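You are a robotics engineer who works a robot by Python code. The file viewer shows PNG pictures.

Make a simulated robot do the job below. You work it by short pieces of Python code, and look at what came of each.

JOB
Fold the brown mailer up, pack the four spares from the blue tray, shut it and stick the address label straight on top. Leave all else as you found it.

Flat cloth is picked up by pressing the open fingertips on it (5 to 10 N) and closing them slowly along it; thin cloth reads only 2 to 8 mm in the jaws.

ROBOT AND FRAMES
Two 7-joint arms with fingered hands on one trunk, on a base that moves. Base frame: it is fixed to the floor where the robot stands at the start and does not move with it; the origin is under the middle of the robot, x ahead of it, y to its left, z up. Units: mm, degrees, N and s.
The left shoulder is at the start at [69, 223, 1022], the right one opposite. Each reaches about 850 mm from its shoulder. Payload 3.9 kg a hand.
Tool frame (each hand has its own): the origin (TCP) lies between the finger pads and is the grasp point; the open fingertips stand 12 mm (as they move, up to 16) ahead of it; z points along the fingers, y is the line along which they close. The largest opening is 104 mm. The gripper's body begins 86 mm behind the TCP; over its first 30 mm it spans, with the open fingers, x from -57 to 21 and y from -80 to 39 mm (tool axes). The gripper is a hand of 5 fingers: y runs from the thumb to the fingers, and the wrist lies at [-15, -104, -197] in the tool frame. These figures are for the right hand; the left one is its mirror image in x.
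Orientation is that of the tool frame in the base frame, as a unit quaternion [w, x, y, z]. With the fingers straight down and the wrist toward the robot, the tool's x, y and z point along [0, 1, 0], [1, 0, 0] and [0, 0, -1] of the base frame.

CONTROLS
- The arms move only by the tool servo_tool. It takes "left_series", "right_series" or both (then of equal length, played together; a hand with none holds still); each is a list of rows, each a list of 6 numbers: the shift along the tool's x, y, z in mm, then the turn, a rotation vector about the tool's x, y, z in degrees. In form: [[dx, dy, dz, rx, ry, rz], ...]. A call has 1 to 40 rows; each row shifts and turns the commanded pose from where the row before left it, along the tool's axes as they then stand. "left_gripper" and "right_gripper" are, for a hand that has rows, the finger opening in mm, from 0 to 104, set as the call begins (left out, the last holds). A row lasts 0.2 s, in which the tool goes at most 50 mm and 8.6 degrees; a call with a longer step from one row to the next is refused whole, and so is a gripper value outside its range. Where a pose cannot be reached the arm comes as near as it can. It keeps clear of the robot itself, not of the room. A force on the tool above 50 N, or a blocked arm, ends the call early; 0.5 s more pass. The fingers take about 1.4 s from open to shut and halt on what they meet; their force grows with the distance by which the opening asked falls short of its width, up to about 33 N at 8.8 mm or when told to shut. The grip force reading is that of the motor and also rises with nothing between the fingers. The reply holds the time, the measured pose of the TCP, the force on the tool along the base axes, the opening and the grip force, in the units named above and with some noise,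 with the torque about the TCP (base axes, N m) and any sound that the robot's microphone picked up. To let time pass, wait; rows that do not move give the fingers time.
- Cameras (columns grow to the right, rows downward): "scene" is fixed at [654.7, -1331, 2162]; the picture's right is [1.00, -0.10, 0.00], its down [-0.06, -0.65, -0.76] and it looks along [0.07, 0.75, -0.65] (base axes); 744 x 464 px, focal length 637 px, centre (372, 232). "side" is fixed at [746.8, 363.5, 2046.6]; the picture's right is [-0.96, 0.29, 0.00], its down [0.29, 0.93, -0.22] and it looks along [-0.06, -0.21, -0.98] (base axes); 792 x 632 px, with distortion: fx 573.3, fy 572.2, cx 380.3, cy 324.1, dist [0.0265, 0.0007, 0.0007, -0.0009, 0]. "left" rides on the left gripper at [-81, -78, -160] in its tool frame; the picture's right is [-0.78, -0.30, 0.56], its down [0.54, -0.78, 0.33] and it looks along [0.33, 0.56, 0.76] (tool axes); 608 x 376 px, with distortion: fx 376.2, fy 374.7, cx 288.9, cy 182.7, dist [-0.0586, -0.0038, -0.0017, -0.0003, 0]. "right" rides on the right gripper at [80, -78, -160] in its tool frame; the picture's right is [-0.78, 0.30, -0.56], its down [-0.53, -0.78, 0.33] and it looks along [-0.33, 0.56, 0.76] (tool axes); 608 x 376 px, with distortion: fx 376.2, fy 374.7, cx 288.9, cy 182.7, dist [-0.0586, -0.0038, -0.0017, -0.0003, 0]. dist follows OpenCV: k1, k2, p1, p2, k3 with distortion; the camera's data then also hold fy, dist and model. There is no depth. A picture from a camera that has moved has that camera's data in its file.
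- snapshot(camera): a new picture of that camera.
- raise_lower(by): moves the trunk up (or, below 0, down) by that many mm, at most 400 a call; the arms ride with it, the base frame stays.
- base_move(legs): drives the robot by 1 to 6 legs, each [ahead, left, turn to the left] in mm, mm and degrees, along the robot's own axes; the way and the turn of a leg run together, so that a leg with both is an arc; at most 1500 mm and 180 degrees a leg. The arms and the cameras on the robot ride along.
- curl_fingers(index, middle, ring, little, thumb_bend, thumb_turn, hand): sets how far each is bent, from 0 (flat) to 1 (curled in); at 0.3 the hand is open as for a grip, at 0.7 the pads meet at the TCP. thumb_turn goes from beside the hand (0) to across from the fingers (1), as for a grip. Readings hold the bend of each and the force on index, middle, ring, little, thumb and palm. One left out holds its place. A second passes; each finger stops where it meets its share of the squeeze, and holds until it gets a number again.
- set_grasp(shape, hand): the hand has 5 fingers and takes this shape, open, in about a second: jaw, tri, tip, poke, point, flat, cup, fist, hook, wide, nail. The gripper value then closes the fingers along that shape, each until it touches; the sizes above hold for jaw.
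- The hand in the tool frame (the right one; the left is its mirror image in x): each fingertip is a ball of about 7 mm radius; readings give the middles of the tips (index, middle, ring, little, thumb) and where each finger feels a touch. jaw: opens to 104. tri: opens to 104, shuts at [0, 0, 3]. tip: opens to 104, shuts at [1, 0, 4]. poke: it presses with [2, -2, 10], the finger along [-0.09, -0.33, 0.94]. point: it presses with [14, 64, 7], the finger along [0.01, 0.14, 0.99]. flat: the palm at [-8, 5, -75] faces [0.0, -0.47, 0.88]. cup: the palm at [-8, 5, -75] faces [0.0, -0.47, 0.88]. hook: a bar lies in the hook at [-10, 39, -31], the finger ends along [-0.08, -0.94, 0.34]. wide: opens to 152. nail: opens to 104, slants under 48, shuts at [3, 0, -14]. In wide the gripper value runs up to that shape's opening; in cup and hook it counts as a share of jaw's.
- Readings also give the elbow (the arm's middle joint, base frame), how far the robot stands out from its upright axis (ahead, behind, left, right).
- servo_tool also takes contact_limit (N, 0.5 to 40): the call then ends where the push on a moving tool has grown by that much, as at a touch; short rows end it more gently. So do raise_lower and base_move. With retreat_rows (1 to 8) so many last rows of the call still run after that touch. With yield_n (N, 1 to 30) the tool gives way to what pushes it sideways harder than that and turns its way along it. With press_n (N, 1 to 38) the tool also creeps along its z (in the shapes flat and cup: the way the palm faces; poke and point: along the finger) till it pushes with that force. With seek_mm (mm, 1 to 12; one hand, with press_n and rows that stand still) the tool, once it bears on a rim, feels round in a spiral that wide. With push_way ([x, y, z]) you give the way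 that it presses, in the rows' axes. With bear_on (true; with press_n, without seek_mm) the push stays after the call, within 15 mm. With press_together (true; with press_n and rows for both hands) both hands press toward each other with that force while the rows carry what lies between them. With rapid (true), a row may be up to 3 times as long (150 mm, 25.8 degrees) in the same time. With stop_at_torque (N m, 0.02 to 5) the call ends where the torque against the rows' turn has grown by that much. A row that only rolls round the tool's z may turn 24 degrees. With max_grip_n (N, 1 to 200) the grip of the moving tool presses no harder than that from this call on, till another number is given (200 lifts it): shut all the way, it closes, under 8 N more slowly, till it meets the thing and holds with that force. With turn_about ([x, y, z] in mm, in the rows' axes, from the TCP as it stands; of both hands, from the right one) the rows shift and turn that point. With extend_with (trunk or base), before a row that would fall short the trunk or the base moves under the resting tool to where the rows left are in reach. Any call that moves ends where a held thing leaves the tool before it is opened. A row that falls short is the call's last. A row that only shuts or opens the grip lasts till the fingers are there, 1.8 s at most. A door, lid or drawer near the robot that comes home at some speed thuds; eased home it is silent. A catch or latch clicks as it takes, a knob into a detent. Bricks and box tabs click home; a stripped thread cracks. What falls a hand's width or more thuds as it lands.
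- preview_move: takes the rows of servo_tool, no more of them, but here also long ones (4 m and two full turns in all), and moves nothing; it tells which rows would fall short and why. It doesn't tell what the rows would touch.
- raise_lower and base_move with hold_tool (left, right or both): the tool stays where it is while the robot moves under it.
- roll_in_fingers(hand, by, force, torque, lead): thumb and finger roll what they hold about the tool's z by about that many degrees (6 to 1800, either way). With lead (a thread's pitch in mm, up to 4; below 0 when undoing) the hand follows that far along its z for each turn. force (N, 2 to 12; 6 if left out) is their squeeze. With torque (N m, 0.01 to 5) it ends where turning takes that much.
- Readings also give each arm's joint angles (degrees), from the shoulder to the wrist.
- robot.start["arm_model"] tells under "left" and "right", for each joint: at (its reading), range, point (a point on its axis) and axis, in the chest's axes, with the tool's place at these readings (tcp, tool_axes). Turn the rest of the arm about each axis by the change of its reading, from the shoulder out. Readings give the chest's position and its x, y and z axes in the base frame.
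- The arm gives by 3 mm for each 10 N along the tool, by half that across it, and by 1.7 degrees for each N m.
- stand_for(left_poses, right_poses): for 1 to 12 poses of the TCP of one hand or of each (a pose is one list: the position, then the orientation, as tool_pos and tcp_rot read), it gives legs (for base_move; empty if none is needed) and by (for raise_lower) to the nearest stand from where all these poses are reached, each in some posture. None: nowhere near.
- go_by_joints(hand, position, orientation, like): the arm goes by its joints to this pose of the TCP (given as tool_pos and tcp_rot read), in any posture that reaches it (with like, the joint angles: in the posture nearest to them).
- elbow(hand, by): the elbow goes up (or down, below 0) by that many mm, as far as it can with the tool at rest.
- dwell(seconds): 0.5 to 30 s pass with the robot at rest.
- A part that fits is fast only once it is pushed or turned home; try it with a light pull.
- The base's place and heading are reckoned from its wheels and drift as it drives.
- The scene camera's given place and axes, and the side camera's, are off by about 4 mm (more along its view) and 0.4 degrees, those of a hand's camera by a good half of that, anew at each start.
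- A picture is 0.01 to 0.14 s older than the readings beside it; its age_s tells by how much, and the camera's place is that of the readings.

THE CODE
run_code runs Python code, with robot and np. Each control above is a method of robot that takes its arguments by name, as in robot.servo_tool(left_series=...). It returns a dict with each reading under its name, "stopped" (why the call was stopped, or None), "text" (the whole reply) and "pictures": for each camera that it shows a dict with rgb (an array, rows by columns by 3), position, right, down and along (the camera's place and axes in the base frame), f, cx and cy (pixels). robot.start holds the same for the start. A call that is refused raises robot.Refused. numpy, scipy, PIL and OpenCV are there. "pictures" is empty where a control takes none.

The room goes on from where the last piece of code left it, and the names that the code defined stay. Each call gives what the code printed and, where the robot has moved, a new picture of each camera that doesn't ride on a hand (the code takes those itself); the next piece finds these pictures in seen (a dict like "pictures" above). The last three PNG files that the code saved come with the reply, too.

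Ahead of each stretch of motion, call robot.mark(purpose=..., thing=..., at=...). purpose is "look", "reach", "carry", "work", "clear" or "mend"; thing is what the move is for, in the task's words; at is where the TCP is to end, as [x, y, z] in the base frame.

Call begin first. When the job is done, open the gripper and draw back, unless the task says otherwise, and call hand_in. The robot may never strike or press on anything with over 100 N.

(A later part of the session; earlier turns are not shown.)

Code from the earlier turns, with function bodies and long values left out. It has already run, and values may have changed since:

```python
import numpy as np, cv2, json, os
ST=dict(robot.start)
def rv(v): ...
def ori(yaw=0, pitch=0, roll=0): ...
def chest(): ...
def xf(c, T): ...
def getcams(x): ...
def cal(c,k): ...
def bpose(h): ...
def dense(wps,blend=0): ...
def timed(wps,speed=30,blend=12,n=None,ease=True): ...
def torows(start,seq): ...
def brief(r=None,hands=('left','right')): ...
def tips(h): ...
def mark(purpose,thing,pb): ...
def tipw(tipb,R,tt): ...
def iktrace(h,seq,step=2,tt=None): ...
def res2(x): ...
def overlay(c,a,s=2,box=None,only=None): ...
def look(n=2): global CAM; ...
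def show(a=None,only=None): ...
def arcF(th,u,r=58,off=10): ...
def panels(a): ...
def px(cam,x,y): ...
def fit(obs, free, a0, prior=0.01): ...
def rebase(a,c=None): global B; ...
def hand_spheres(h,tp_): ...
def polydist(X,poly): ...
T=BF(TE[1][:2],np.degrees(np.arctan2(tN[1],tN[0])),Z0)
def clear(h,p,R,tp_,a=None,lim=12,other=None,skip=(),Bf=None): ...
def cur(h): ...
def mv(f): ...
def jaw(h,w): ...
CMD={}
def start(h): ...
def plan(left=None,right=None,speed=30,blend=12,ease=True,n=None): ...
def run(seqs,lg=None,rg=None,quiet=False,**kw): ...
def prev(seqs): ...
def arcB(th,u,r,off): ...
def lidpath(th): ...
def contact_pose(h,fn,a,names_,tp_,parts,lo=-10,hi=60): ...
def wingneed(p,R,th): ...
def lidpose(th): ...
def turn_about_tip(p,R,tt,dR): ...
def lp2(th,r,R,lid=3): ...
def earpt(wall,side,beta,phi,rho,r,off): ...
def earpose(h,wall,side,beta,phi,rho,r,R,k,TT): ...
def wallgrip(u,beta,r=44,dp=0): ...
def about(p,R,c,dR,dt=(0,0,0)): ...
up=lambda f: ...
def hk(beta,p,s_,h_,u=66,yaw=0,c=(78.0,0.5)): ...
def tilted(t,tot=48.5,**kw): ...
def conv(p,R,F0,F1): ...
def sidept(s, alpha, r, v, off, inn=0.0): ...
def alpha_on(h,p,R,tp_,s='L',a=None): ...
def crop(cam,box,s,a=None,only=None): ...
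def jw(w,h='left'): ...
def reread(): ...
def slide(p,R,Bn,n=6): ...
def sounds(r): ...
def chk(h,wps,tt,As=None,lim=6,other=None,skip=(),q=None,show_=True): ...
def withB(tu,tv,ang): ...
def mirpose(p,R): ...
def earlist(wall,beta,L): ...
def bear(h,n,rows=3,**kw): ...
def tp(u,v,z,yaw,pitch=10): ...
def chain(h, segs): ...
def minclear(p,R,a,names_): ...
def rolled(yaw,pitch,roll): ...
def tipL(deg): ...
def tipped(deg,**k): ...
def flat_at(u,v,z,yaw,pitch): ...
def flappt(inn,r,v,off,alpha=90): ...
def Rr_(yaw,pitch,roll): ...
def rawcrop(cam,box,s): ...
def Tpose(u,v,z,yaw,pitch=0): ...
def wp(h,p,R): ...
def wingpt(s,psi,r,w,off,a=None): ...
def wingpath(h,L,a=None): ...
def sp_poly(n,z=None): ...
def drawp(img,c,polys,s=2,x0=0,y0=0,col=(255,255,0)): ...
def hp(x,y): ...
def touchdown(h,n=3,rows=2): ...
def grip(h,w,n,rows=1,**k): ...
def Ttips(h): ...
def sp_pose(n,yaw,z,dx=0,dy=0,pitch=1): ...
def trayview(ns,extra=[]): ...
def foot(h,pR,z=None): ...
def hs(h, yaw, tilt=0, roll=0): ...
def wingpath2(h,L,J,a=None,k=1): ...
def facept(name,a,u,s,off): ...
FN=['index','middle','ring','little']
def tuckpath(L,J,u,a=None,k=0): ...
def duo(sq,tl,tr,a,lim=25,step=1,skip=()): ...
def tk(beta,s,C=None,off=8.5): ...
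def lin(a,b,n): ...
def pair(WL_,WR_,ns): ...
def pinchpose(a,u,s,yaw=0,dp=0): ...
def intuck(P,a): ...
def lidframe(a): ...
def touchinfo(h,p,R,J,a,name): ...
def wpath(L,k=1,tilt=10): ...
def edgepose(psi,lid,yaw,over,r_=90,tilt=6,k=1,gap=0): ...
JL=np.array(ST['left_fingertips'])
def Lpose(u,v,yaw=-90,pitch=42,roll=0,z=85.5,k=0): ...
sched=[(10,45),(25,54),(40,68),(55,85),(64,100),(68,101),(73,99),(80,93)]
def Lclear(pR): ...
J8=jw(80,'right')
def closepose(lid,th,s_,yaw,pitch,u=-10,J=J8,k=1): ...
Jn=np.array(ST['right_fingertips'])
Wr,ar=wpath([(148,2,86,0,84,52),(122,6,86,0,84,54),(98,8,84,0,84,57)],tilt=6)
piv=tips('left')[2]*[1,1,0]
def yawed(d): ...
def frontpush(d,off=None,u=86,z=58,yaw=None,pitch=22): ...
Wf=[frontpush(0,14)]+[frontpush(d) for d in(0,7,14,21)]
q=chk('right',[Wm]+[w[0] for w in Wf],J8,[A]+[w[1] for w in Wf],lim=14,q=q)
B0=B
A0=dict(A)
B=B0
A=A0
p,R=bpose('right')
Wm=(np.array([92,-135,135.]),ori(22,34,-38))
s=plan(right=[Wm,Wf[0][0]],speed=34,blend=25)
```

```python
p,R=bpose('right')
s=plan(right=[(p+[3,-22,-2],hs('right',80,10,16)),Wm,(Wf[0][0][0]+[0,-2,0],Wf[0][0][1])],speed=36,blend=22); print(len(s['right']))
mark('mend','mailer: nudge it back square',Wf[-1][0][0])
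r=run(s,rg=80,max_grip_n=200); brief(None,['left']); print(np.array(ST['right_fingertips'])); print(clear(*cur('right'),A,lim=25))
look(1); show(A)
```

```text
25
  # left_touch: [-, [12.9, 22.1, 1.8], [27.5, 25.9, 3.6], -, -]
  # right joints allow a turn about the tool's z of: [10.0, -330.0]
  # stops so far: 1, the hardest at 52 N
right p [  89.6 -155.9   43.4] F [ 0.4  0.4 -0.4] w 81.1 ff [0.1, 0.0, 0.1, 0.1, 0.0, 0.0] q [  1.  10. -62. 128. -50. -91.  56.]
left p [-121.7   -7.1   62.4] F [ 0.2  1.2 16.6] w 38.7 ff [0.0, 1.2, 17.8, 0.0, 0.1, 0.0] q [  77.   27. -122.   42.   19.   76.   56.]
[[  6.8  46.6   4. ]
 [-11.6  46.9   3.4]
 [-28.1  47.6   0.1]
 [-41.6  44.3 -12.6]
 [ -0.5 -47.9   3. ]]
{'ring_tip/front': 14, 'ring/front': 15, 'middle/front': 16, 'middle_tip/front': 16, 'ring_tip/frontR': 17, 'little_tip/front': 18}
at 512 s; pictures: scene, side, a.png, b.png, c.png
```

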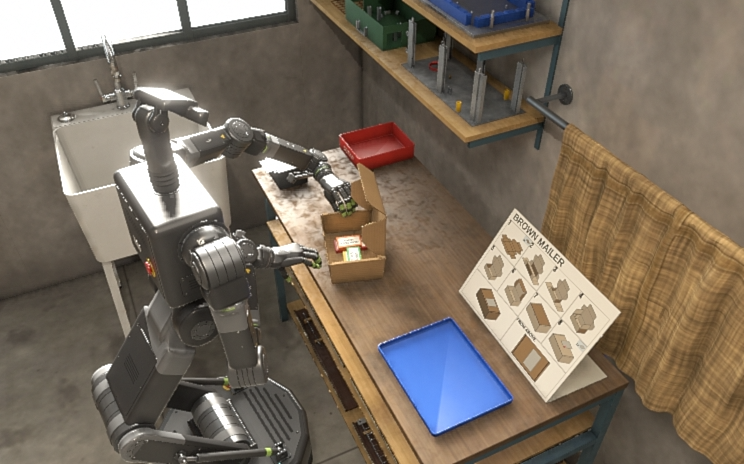

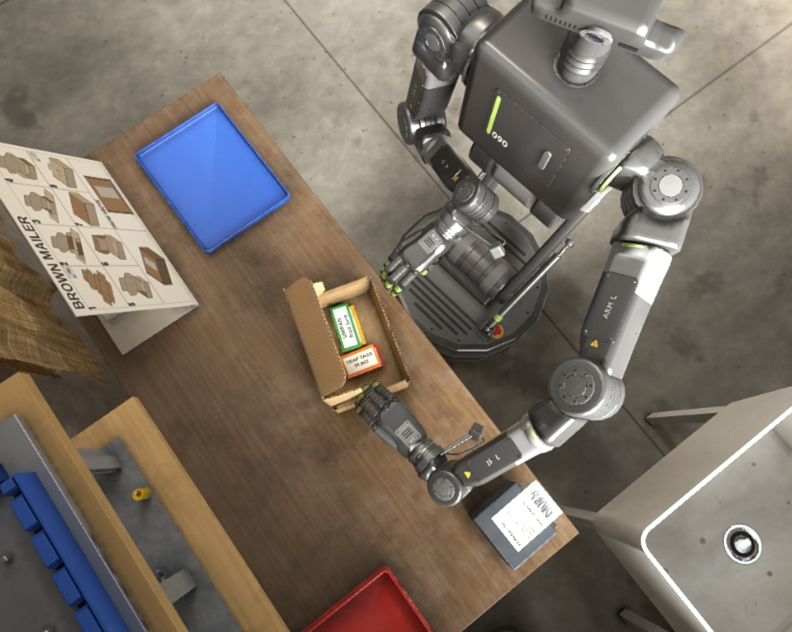

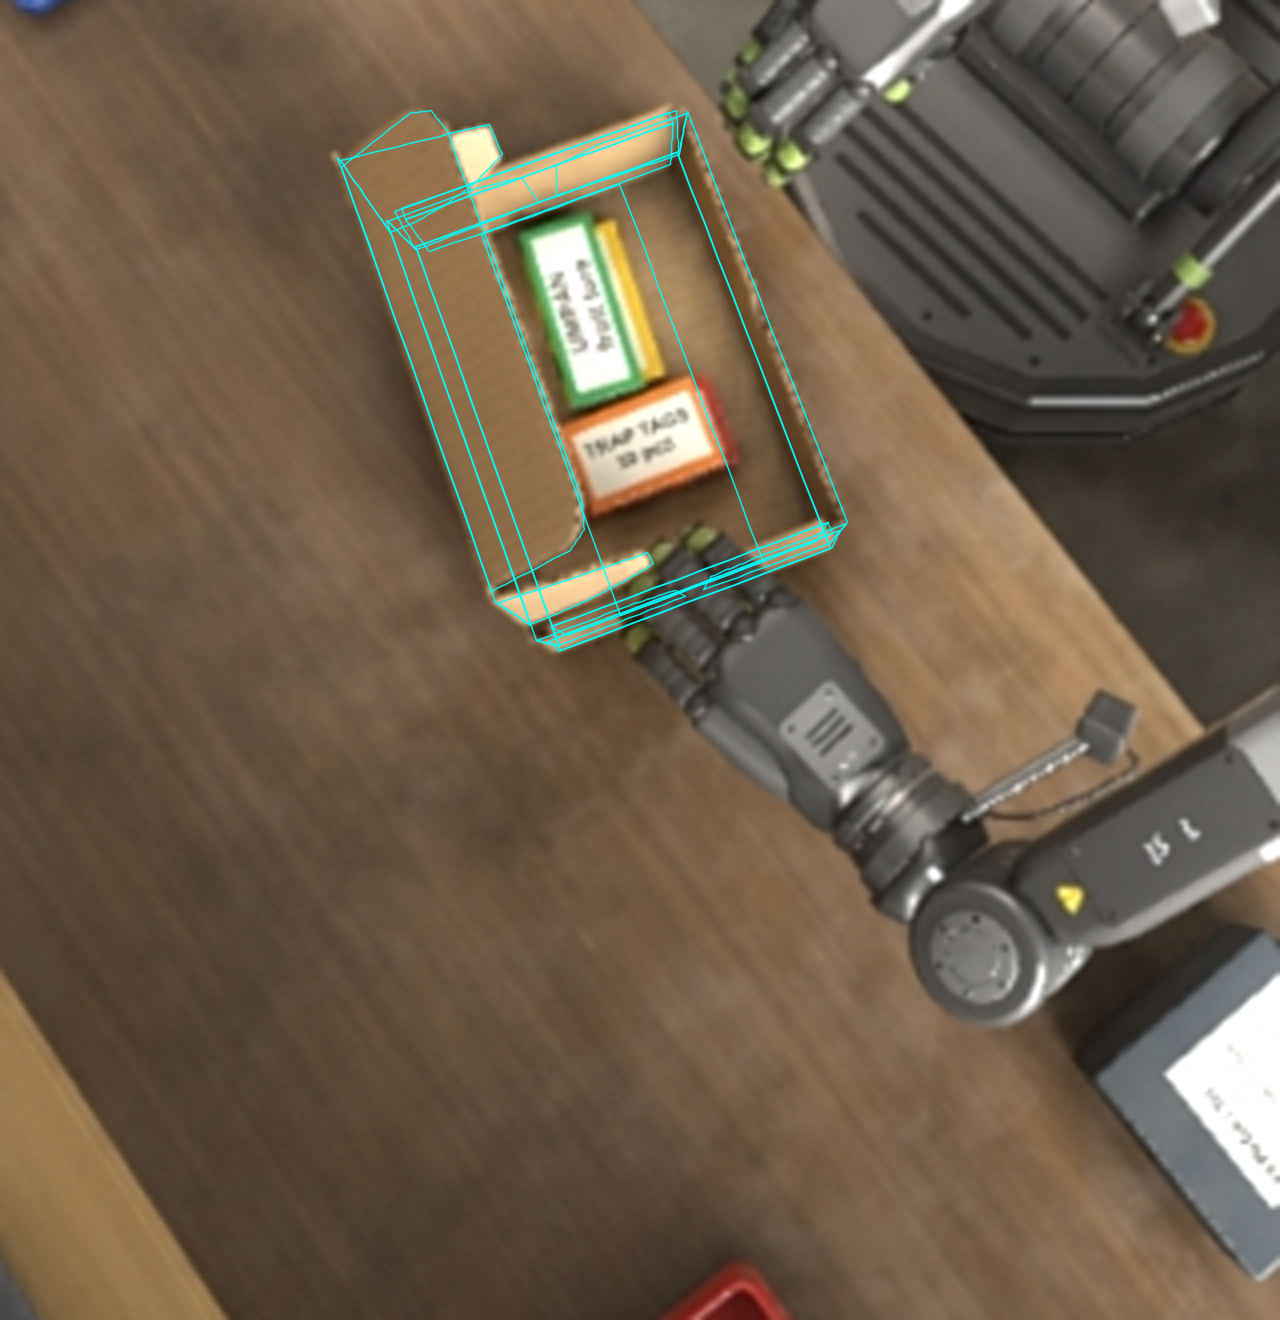

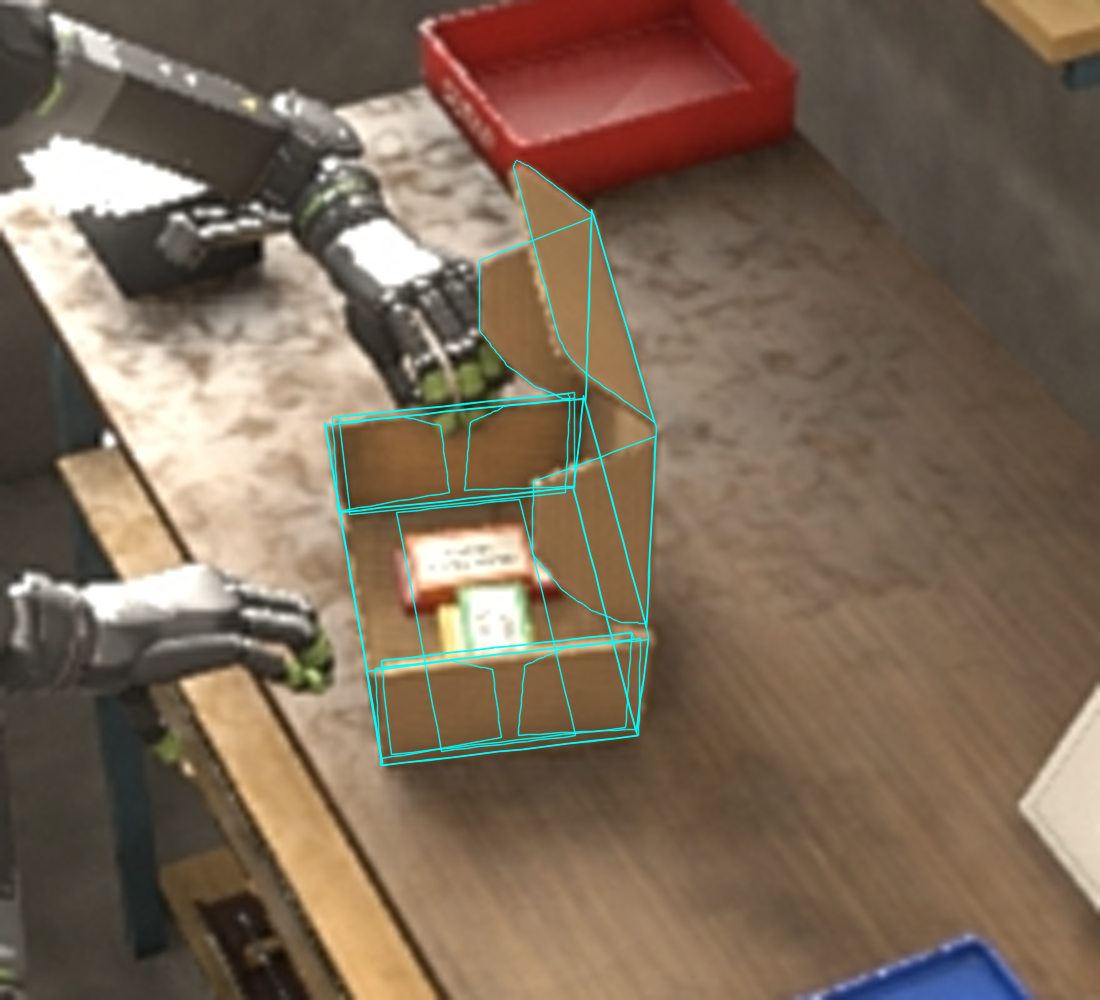

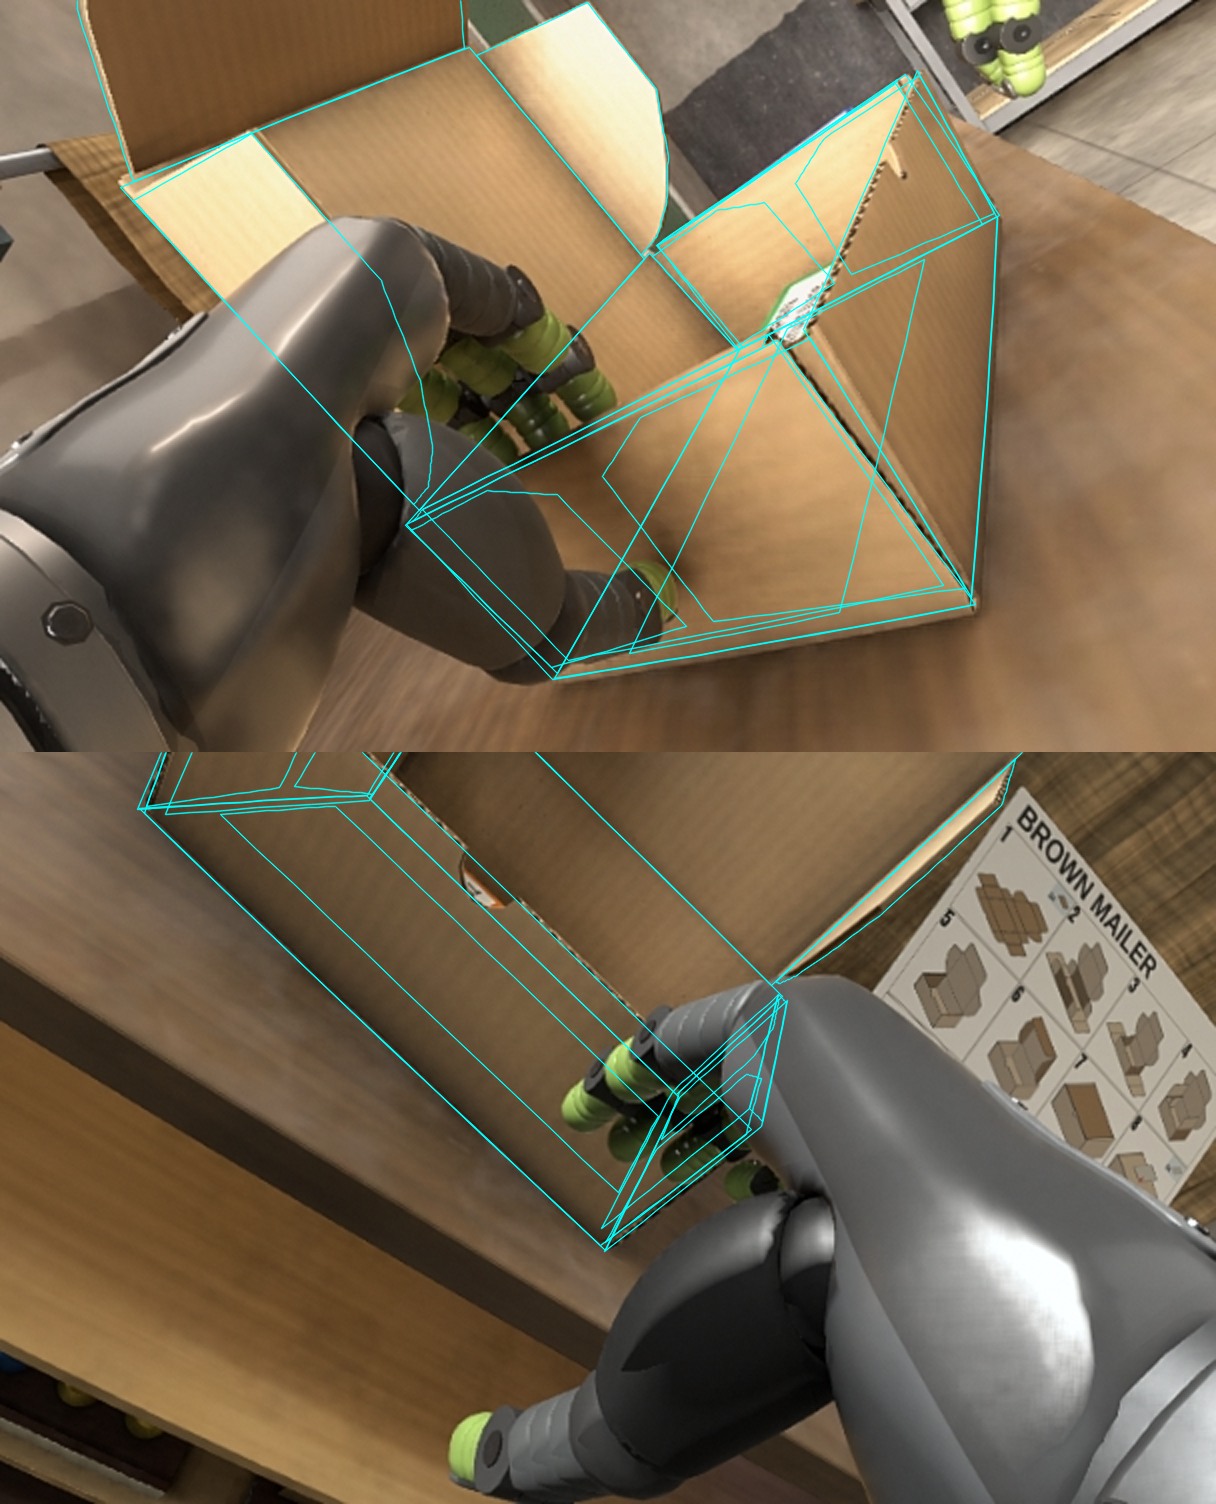

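```python
CMD.pop('right',None)
W=[(w[0][0]+[0,0,2],w[0][1]) for w in Wf[1:]]
s={'right':chain('right',[(W,11,5)])}; print(len(s['right']))
r=run(s); brief(None,['left']); look(2); show(yawed(21))
```

```text
12
right off aim by [ 1.6 -3.4  3.9]
  # left_touch: [[-6.0, 23.6, 3.1], [11.5, 24.3, 4.2], [28.7, 23.2, 3.0], -, -]
  # right_touch: [-, [-11.2, 60.0, -3.1], -, -, -]
  # right joints allow a turn about the tool's z of: [50.0, -320.0]
  # stops so far: 1, the hardest at 52 N
right p [120.6 -64.1  50.5] F [-0.7 -4.9  2.5] w 80.4 ff [0.0, 5.5, 0.0, 0.0, 0.0, 0.1] q [  7.  19. -49. 129. -32. -85.  54.]
left p [-120.9   -7.9   63.6] F [ 3.   1.6 18.9] w 39.1 ff [2.1, 4.6, 15.6, 0.0, 0.0, 0.1] q [  77.   27. -122.   42.   19.   76.   56.]
at 515 s; pictures: scene, side, a.png, b.png, c.png
```

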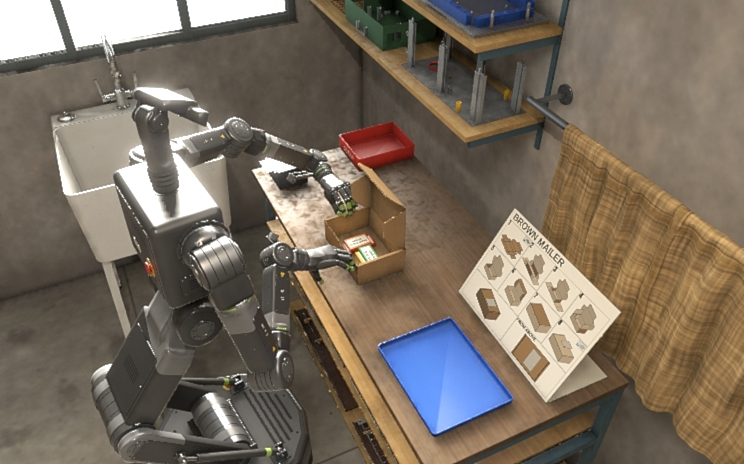

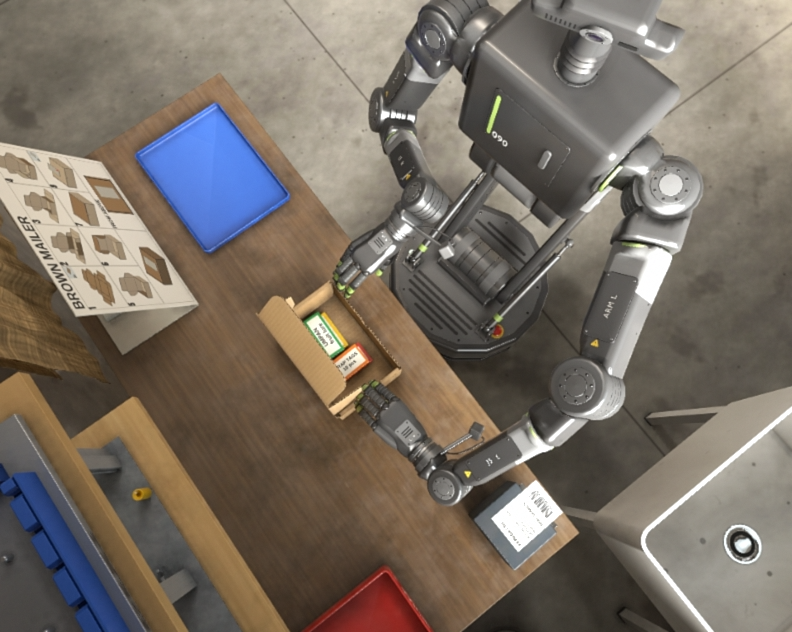

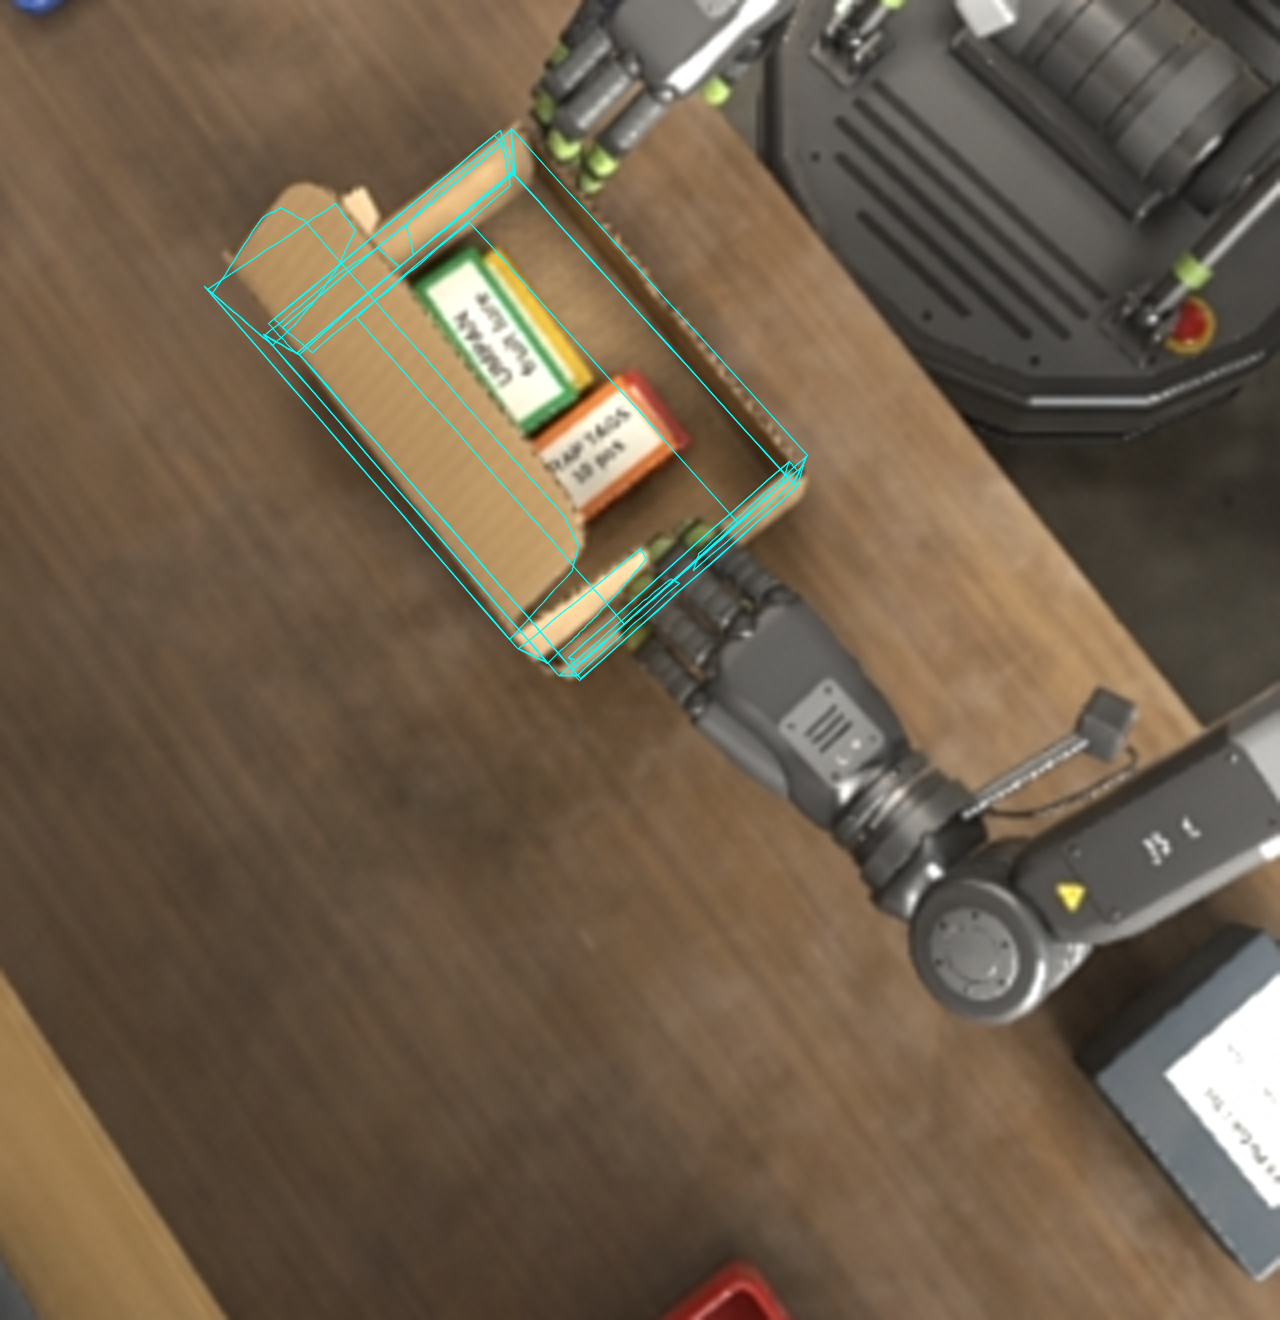

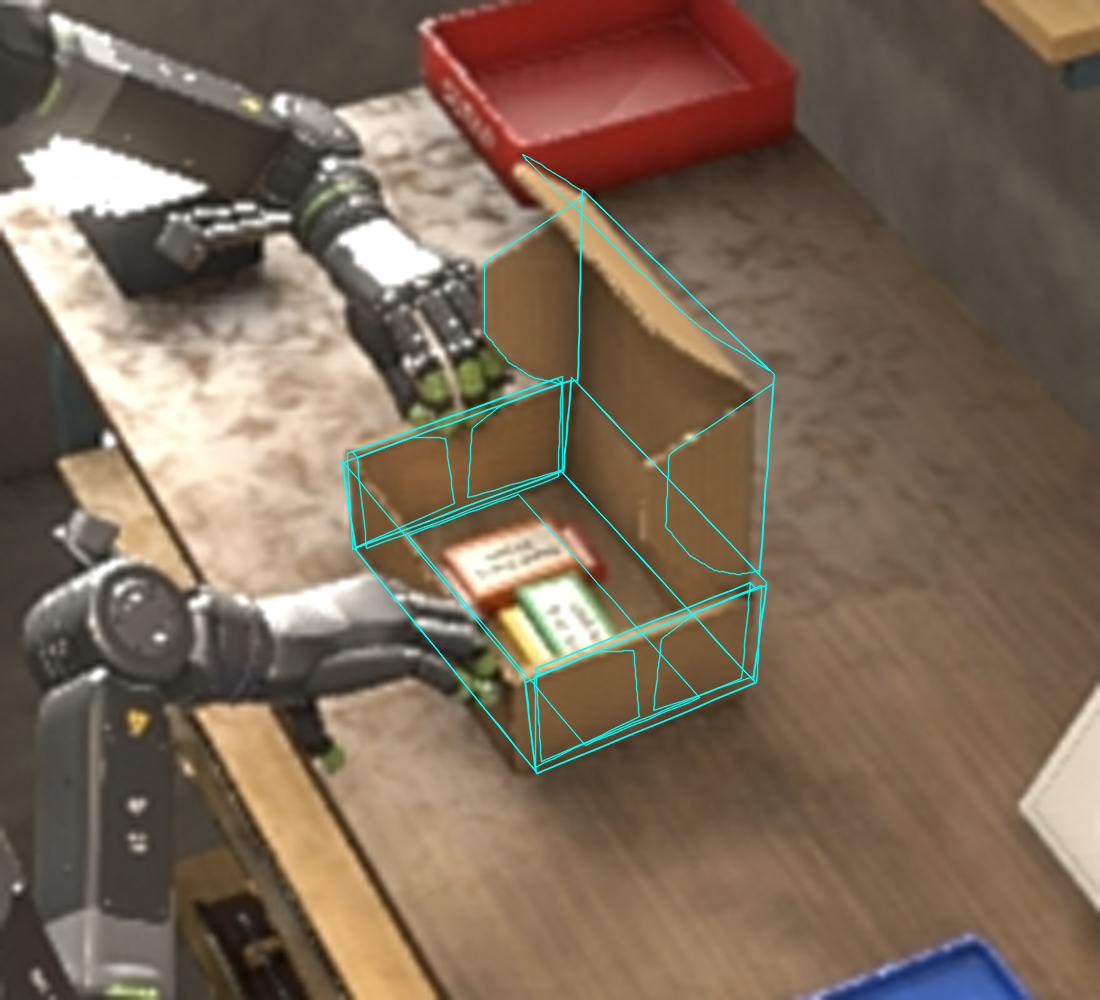

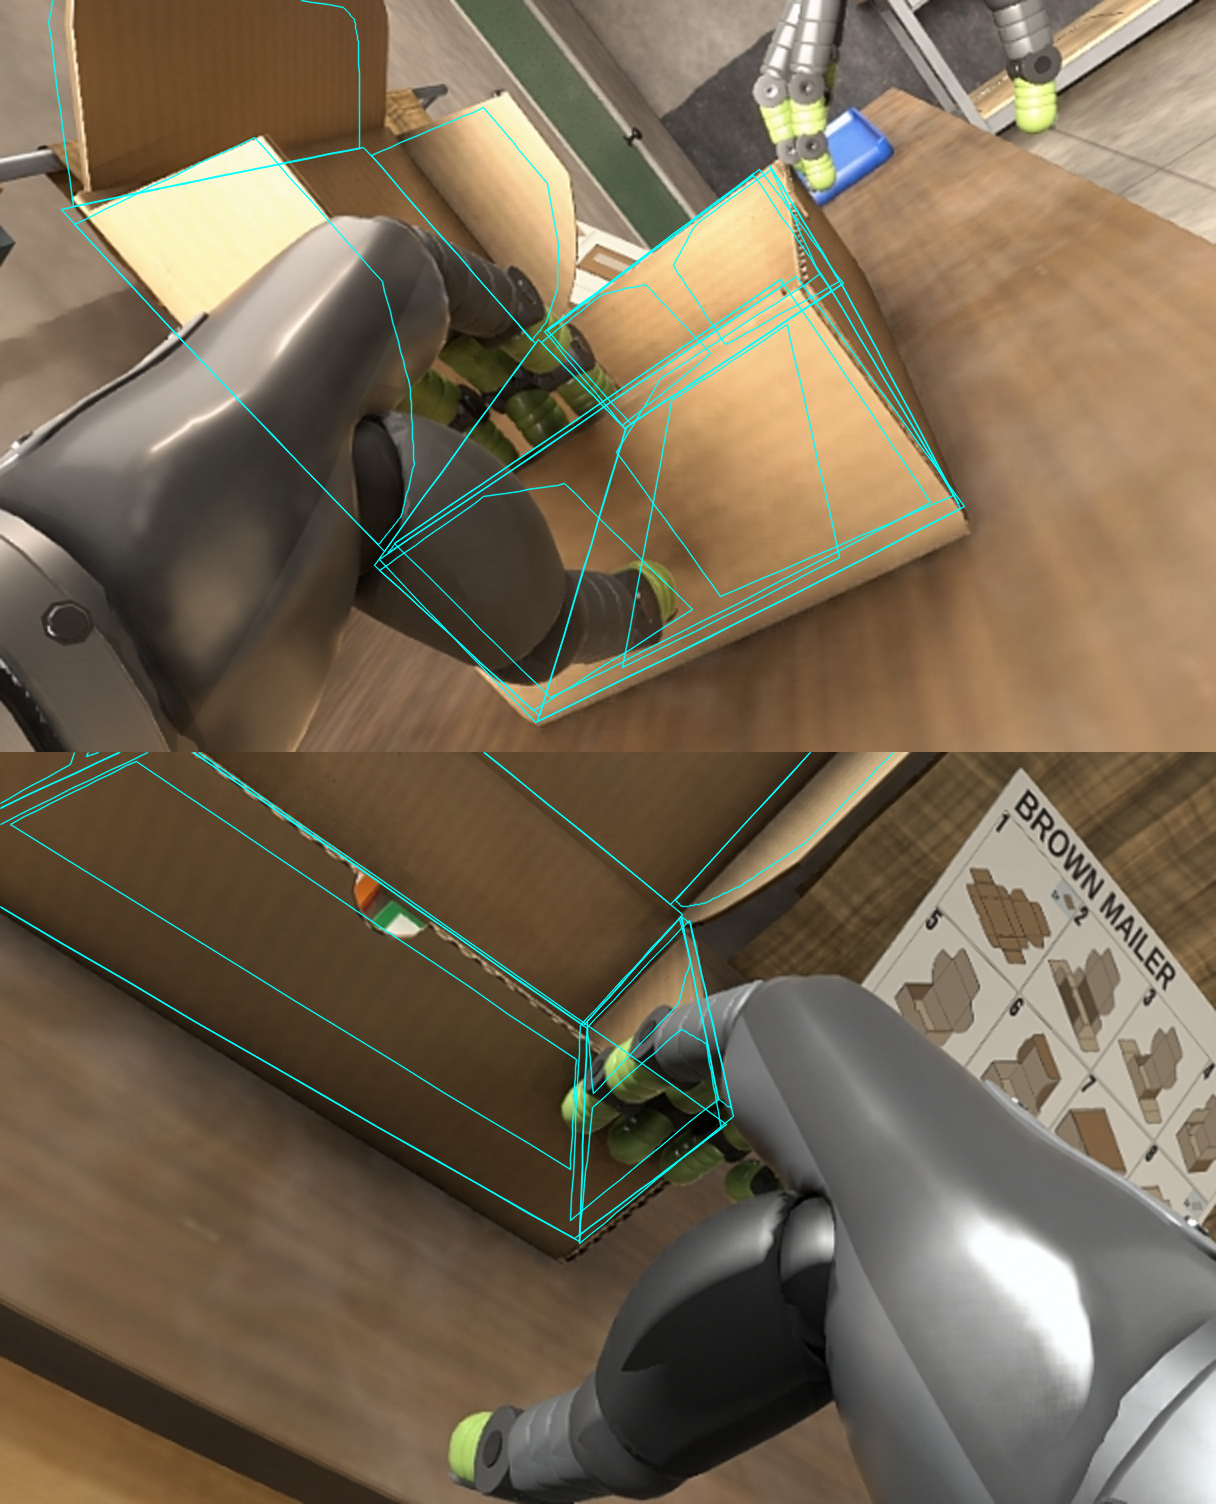

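```python
obs=[('side','lid',2,227,256),('side','lid',3,520,632),('side','front',2,529,128),('side','front',3,803,466),('side','wingR',5,362,188),('side','wingL',5,644,548),('side','tuck',(4,5),465,360),
('left','lid',2,388,127),('left','lid',3,78,198),('left','base',0,966,531),('left','base',3,540,722),('left','base',1,876,300),('left','front',2,786,163),('left','wingR',5,505,90),('left','wingL',5,262,136),
('right','base',1,562,1257),('right','base',(0,1),200,1030),('right','front',(2,3),250,795),('right','lid',1,685,918),
('scene','lid',2,752,388),('scene','base',1,517,772),('scene','wingR',5,648,464),('scene','tuck',(4,5),600,265)]
A1=fit(obs,['du','dv','yaw','lid','wingR','tuck','wingL','front','back'],yawed(19))
A=rebase(A1); CMD.pop('right',None); CMD.pop('left',None)
print(tips('left').round(1), bpose('left')[0]); print(T.l(B.o)); show(A)
```

```text
{'front': 87.3, 'du': 2.0, 'dv': 36.5, 'yaw': 17.6, 'back': 85.5, 'lid': 5.0, 'frontL': 90, 'frontR': 90, 'rx': 0, 'dz': 0, 'wingL': 89.3, 'backL': 90, 'ry': -0.2, 'sideL': 90, 'sideR': 90, 'inL': 180, 'spL': 0, 'wingR': 90.6, 'backR': 90, 'inR': 180, 'spR': 0, 'tuck': 46.8}
res [ 0.8  0.9  1.3  1.9  0.9  1.1  0.2  1.5  1.6  4.6  3.5 14.7  4.4  0.6  0.2  1.   1.5  2.2  4.3  0.4  0.8  1.1  0.2]
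frame [768.3 144.  823.7] 21.7
[[-107.2  -10.    80. ]
 [-107.6    7.    80.8]
 [-114.5   23.6   81.7]
 [-120.9   37.5   93.7]
 [-148.9   -5.8   42.5]] [-130.6   -5.2   63.6]
[586.  174.9   0. ]
at 515 s; pictures: a.png, b.png, c.png
```

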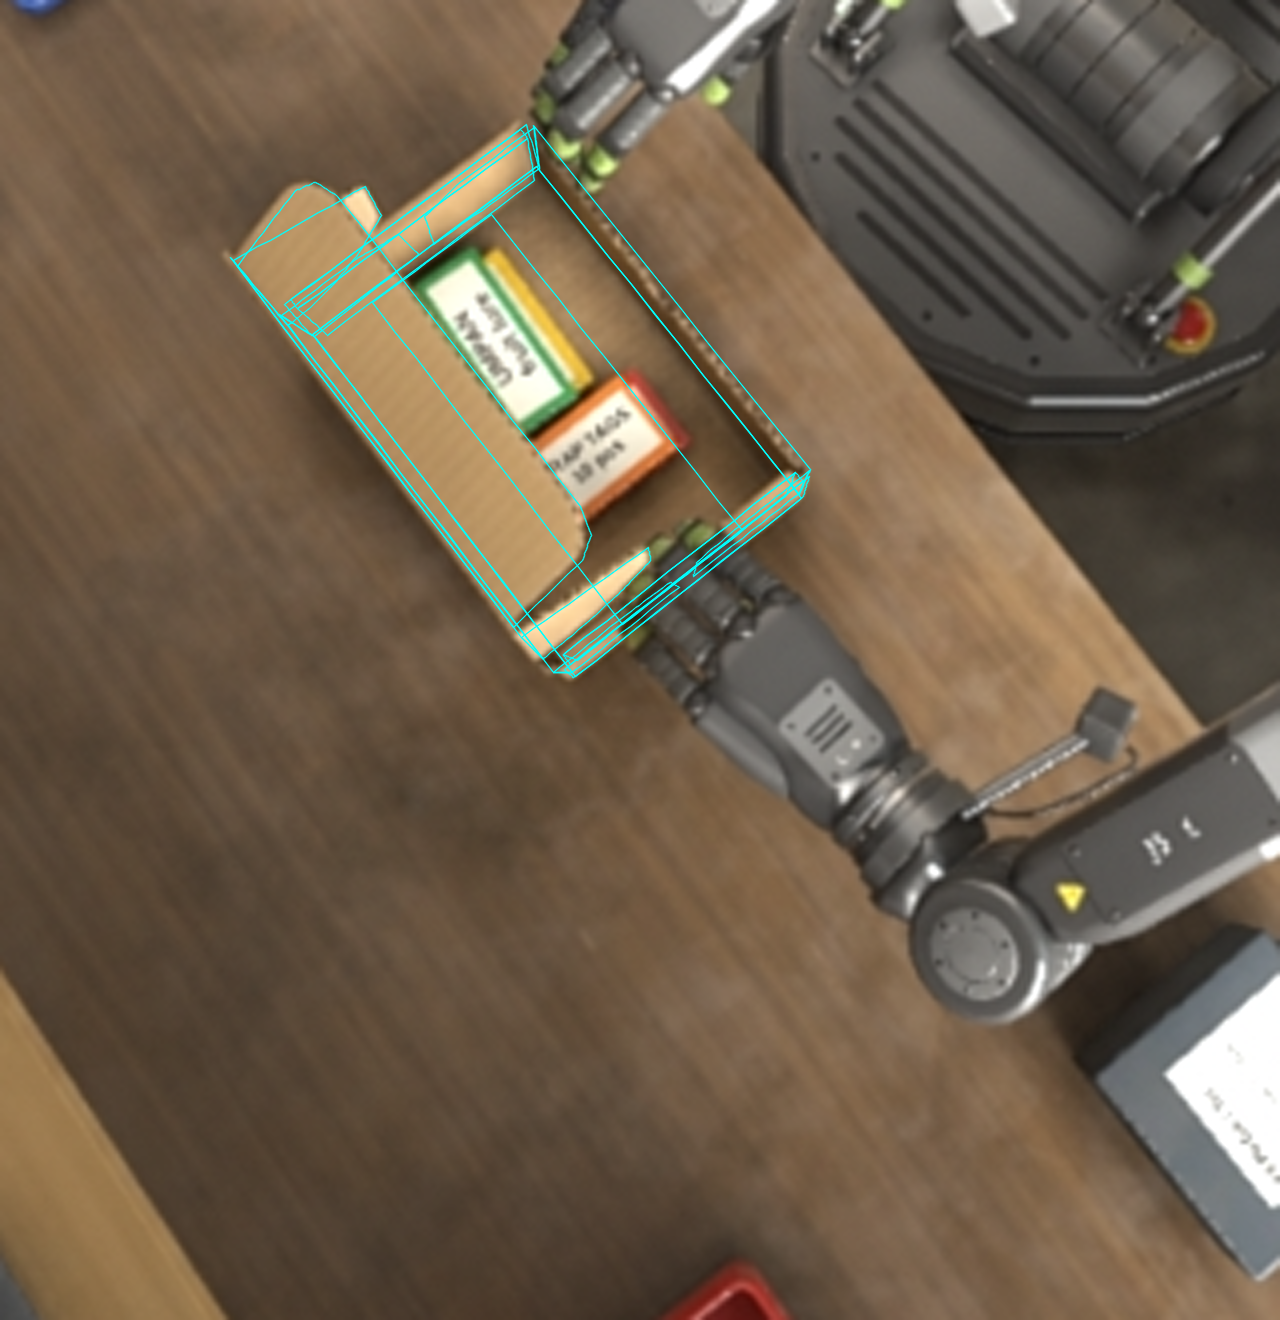

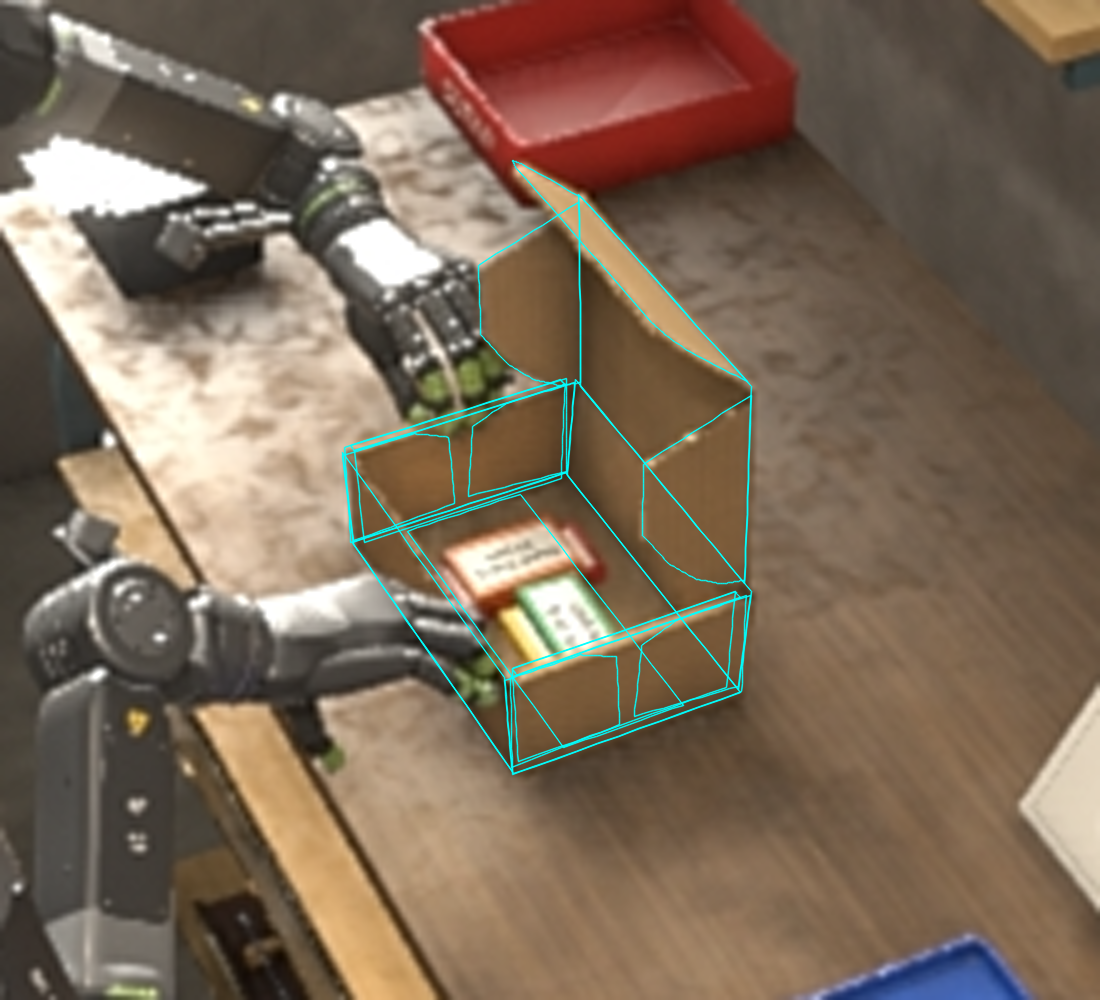

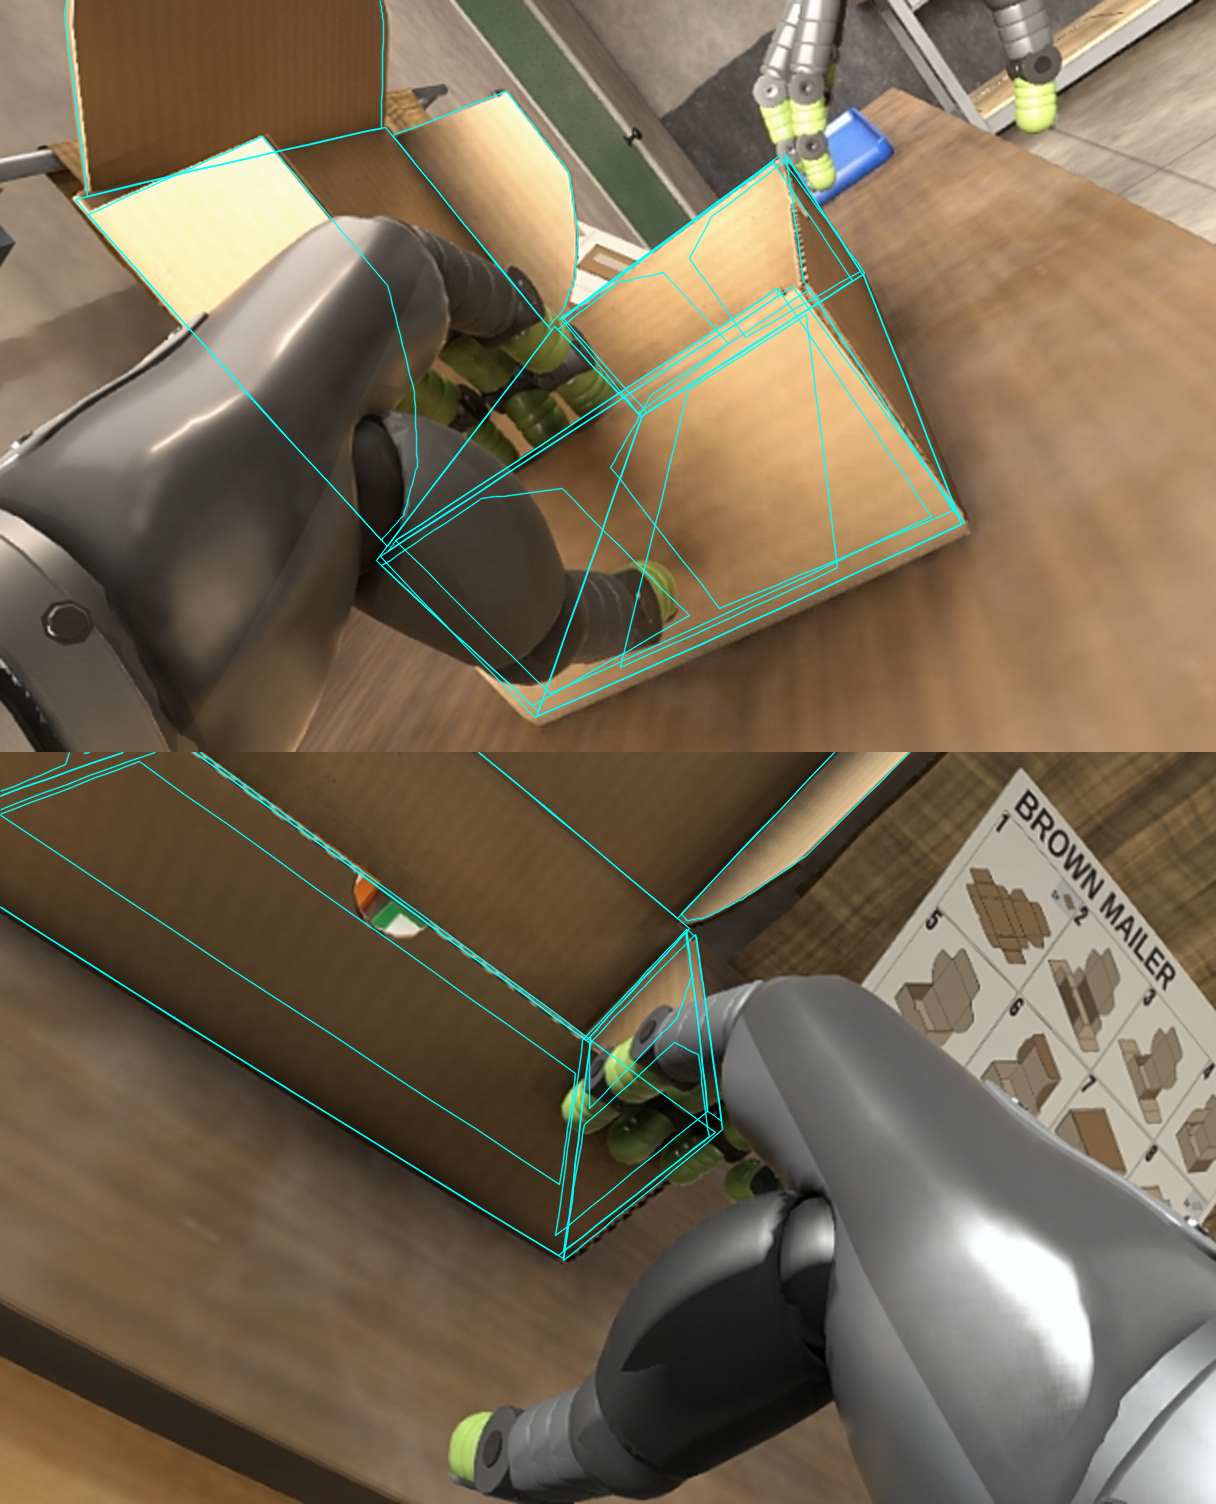

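```python
A.update(front=86,back=85.3,lid=5,tuck=47,wingL=90,wingR=90)
J8=np.array(ST['right_fingertips']); J8=jw(80,'right')
SC=[(5,47,56,30),(20,56,54,30),(36,68,51,30),(52,84,47,31),(61,98,44.5,32),(66,101,44,32),(72,100,44,32)]
Wc=[closepose(l,t,s_,3,p_,u=-5) for l,t,s_,p_ in SC]
for w in Wc: print(w[0][0].round(),w[2],'tip',panels(w[1])['tuck'][4].round())
n0=facept('tuck',A,0,0,1)-facept('tuck',A,0,0,0); print(n0)
p,R=bpose('right'); pre=(Wc[0][0][0]+n0*9,Wc[0][0][1])
WR=[(p+[0,-14,8],R),(np.array([55,-112,185.]),ori(3,26)),(pre[0]+[8,-48,30],pre[1]),(pre[0]+[0,0,12],pre[1]),pre]
pl,Rl=bpose('left'); Lt=Lpose(-116.5,-32,yaw=-89,z=88.5)
print(Lt[0])
WL=[(pl+[0,0,11],Rl),(Lt[0]+[0,0,4],Lt[1]),Lt]
s=plan(left=WL,right=WR,speed=32,blend=14); n=len(s['right']); print(n)
s['left']=timed([start('left')]+WL,5,2,n=n)
for i in range(0,n,1):
    print(i,s['right'][i][0].round(),clear('right',*s['right'][i],J8,A,lim=12),s['left'][i][0].round())
prev(s)
```

```text
[-15.   3. 252.] 10.0 tip [ 84.  29. 275.]
[-15. -49. 227.] 9.0 tip [ 84. -25. 244.]
[-15. -91. 185.] 9.0 tip [ 84. -66. 193.]
[ -14. -112.  134.] 9.0 tip [ 85. -81. 131.]
[ -14. -112.  102.] 8.5 tip [ 85. -72.  95.]
[ -14. -113.   88.] 9.0 tip [ 85. -70.  80.]
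[ -14. -116.   72.] 8.5 tip [ 85. -70.  65.]
[-0.   0.7  0.7]
[-139.2  -26.7   72.7]
14
0 [  82. -137.   57.] {'middle_tip/front': 1, 'index_tip/front': 2, 'ring_tip/front': 3, 'ring_tip/frontR': 4, 'middle/front': 9, 'ring_tip/sideR': 9} [-131.   -5.   65.]
1 [  79. -141.   74.] {'middle_tip/front': 7, 'index_tip/front': 9} [-131.   -5.   67.]
2 [  73. -134.  101.] {} [-131.   -5.   70.]
3 [  67. -127.  129.] {} [-131.   -6.   73.]
4 [  61. -120.  156.] {} [-131.   -7.   75.]
5 [  54. -111.  183.] {} [-132.  -10.   75.]
6 [ 43. -98. 205.] {} [-134.  -13.   75.]
7 [ 30. -83. 227.] {} [-135.  -16.   76.]
8 [ 17. -67. 248.] {} [-136.  -19.   76.]
9 [  5. -52. 269.] {} [-137.  -21.   76.]
10 [ -6. -34. 283.] {} [-138.  -24.   76.]
11 [-12. -10. 277.] {} [-139.  -26.   75.]
12 [-14.   5. 266.] {'index_tip/tuck': 11} [-139.  -27.   74.]
13 [-15.   9. 258.] {'index_tip/tuck': 9, 'middle_tip/tuck': 10, 'ring_tip/tuck': 12} [-139.  -27.   73.]
every row is in reach
at 515 s; pictures: scene, side
```

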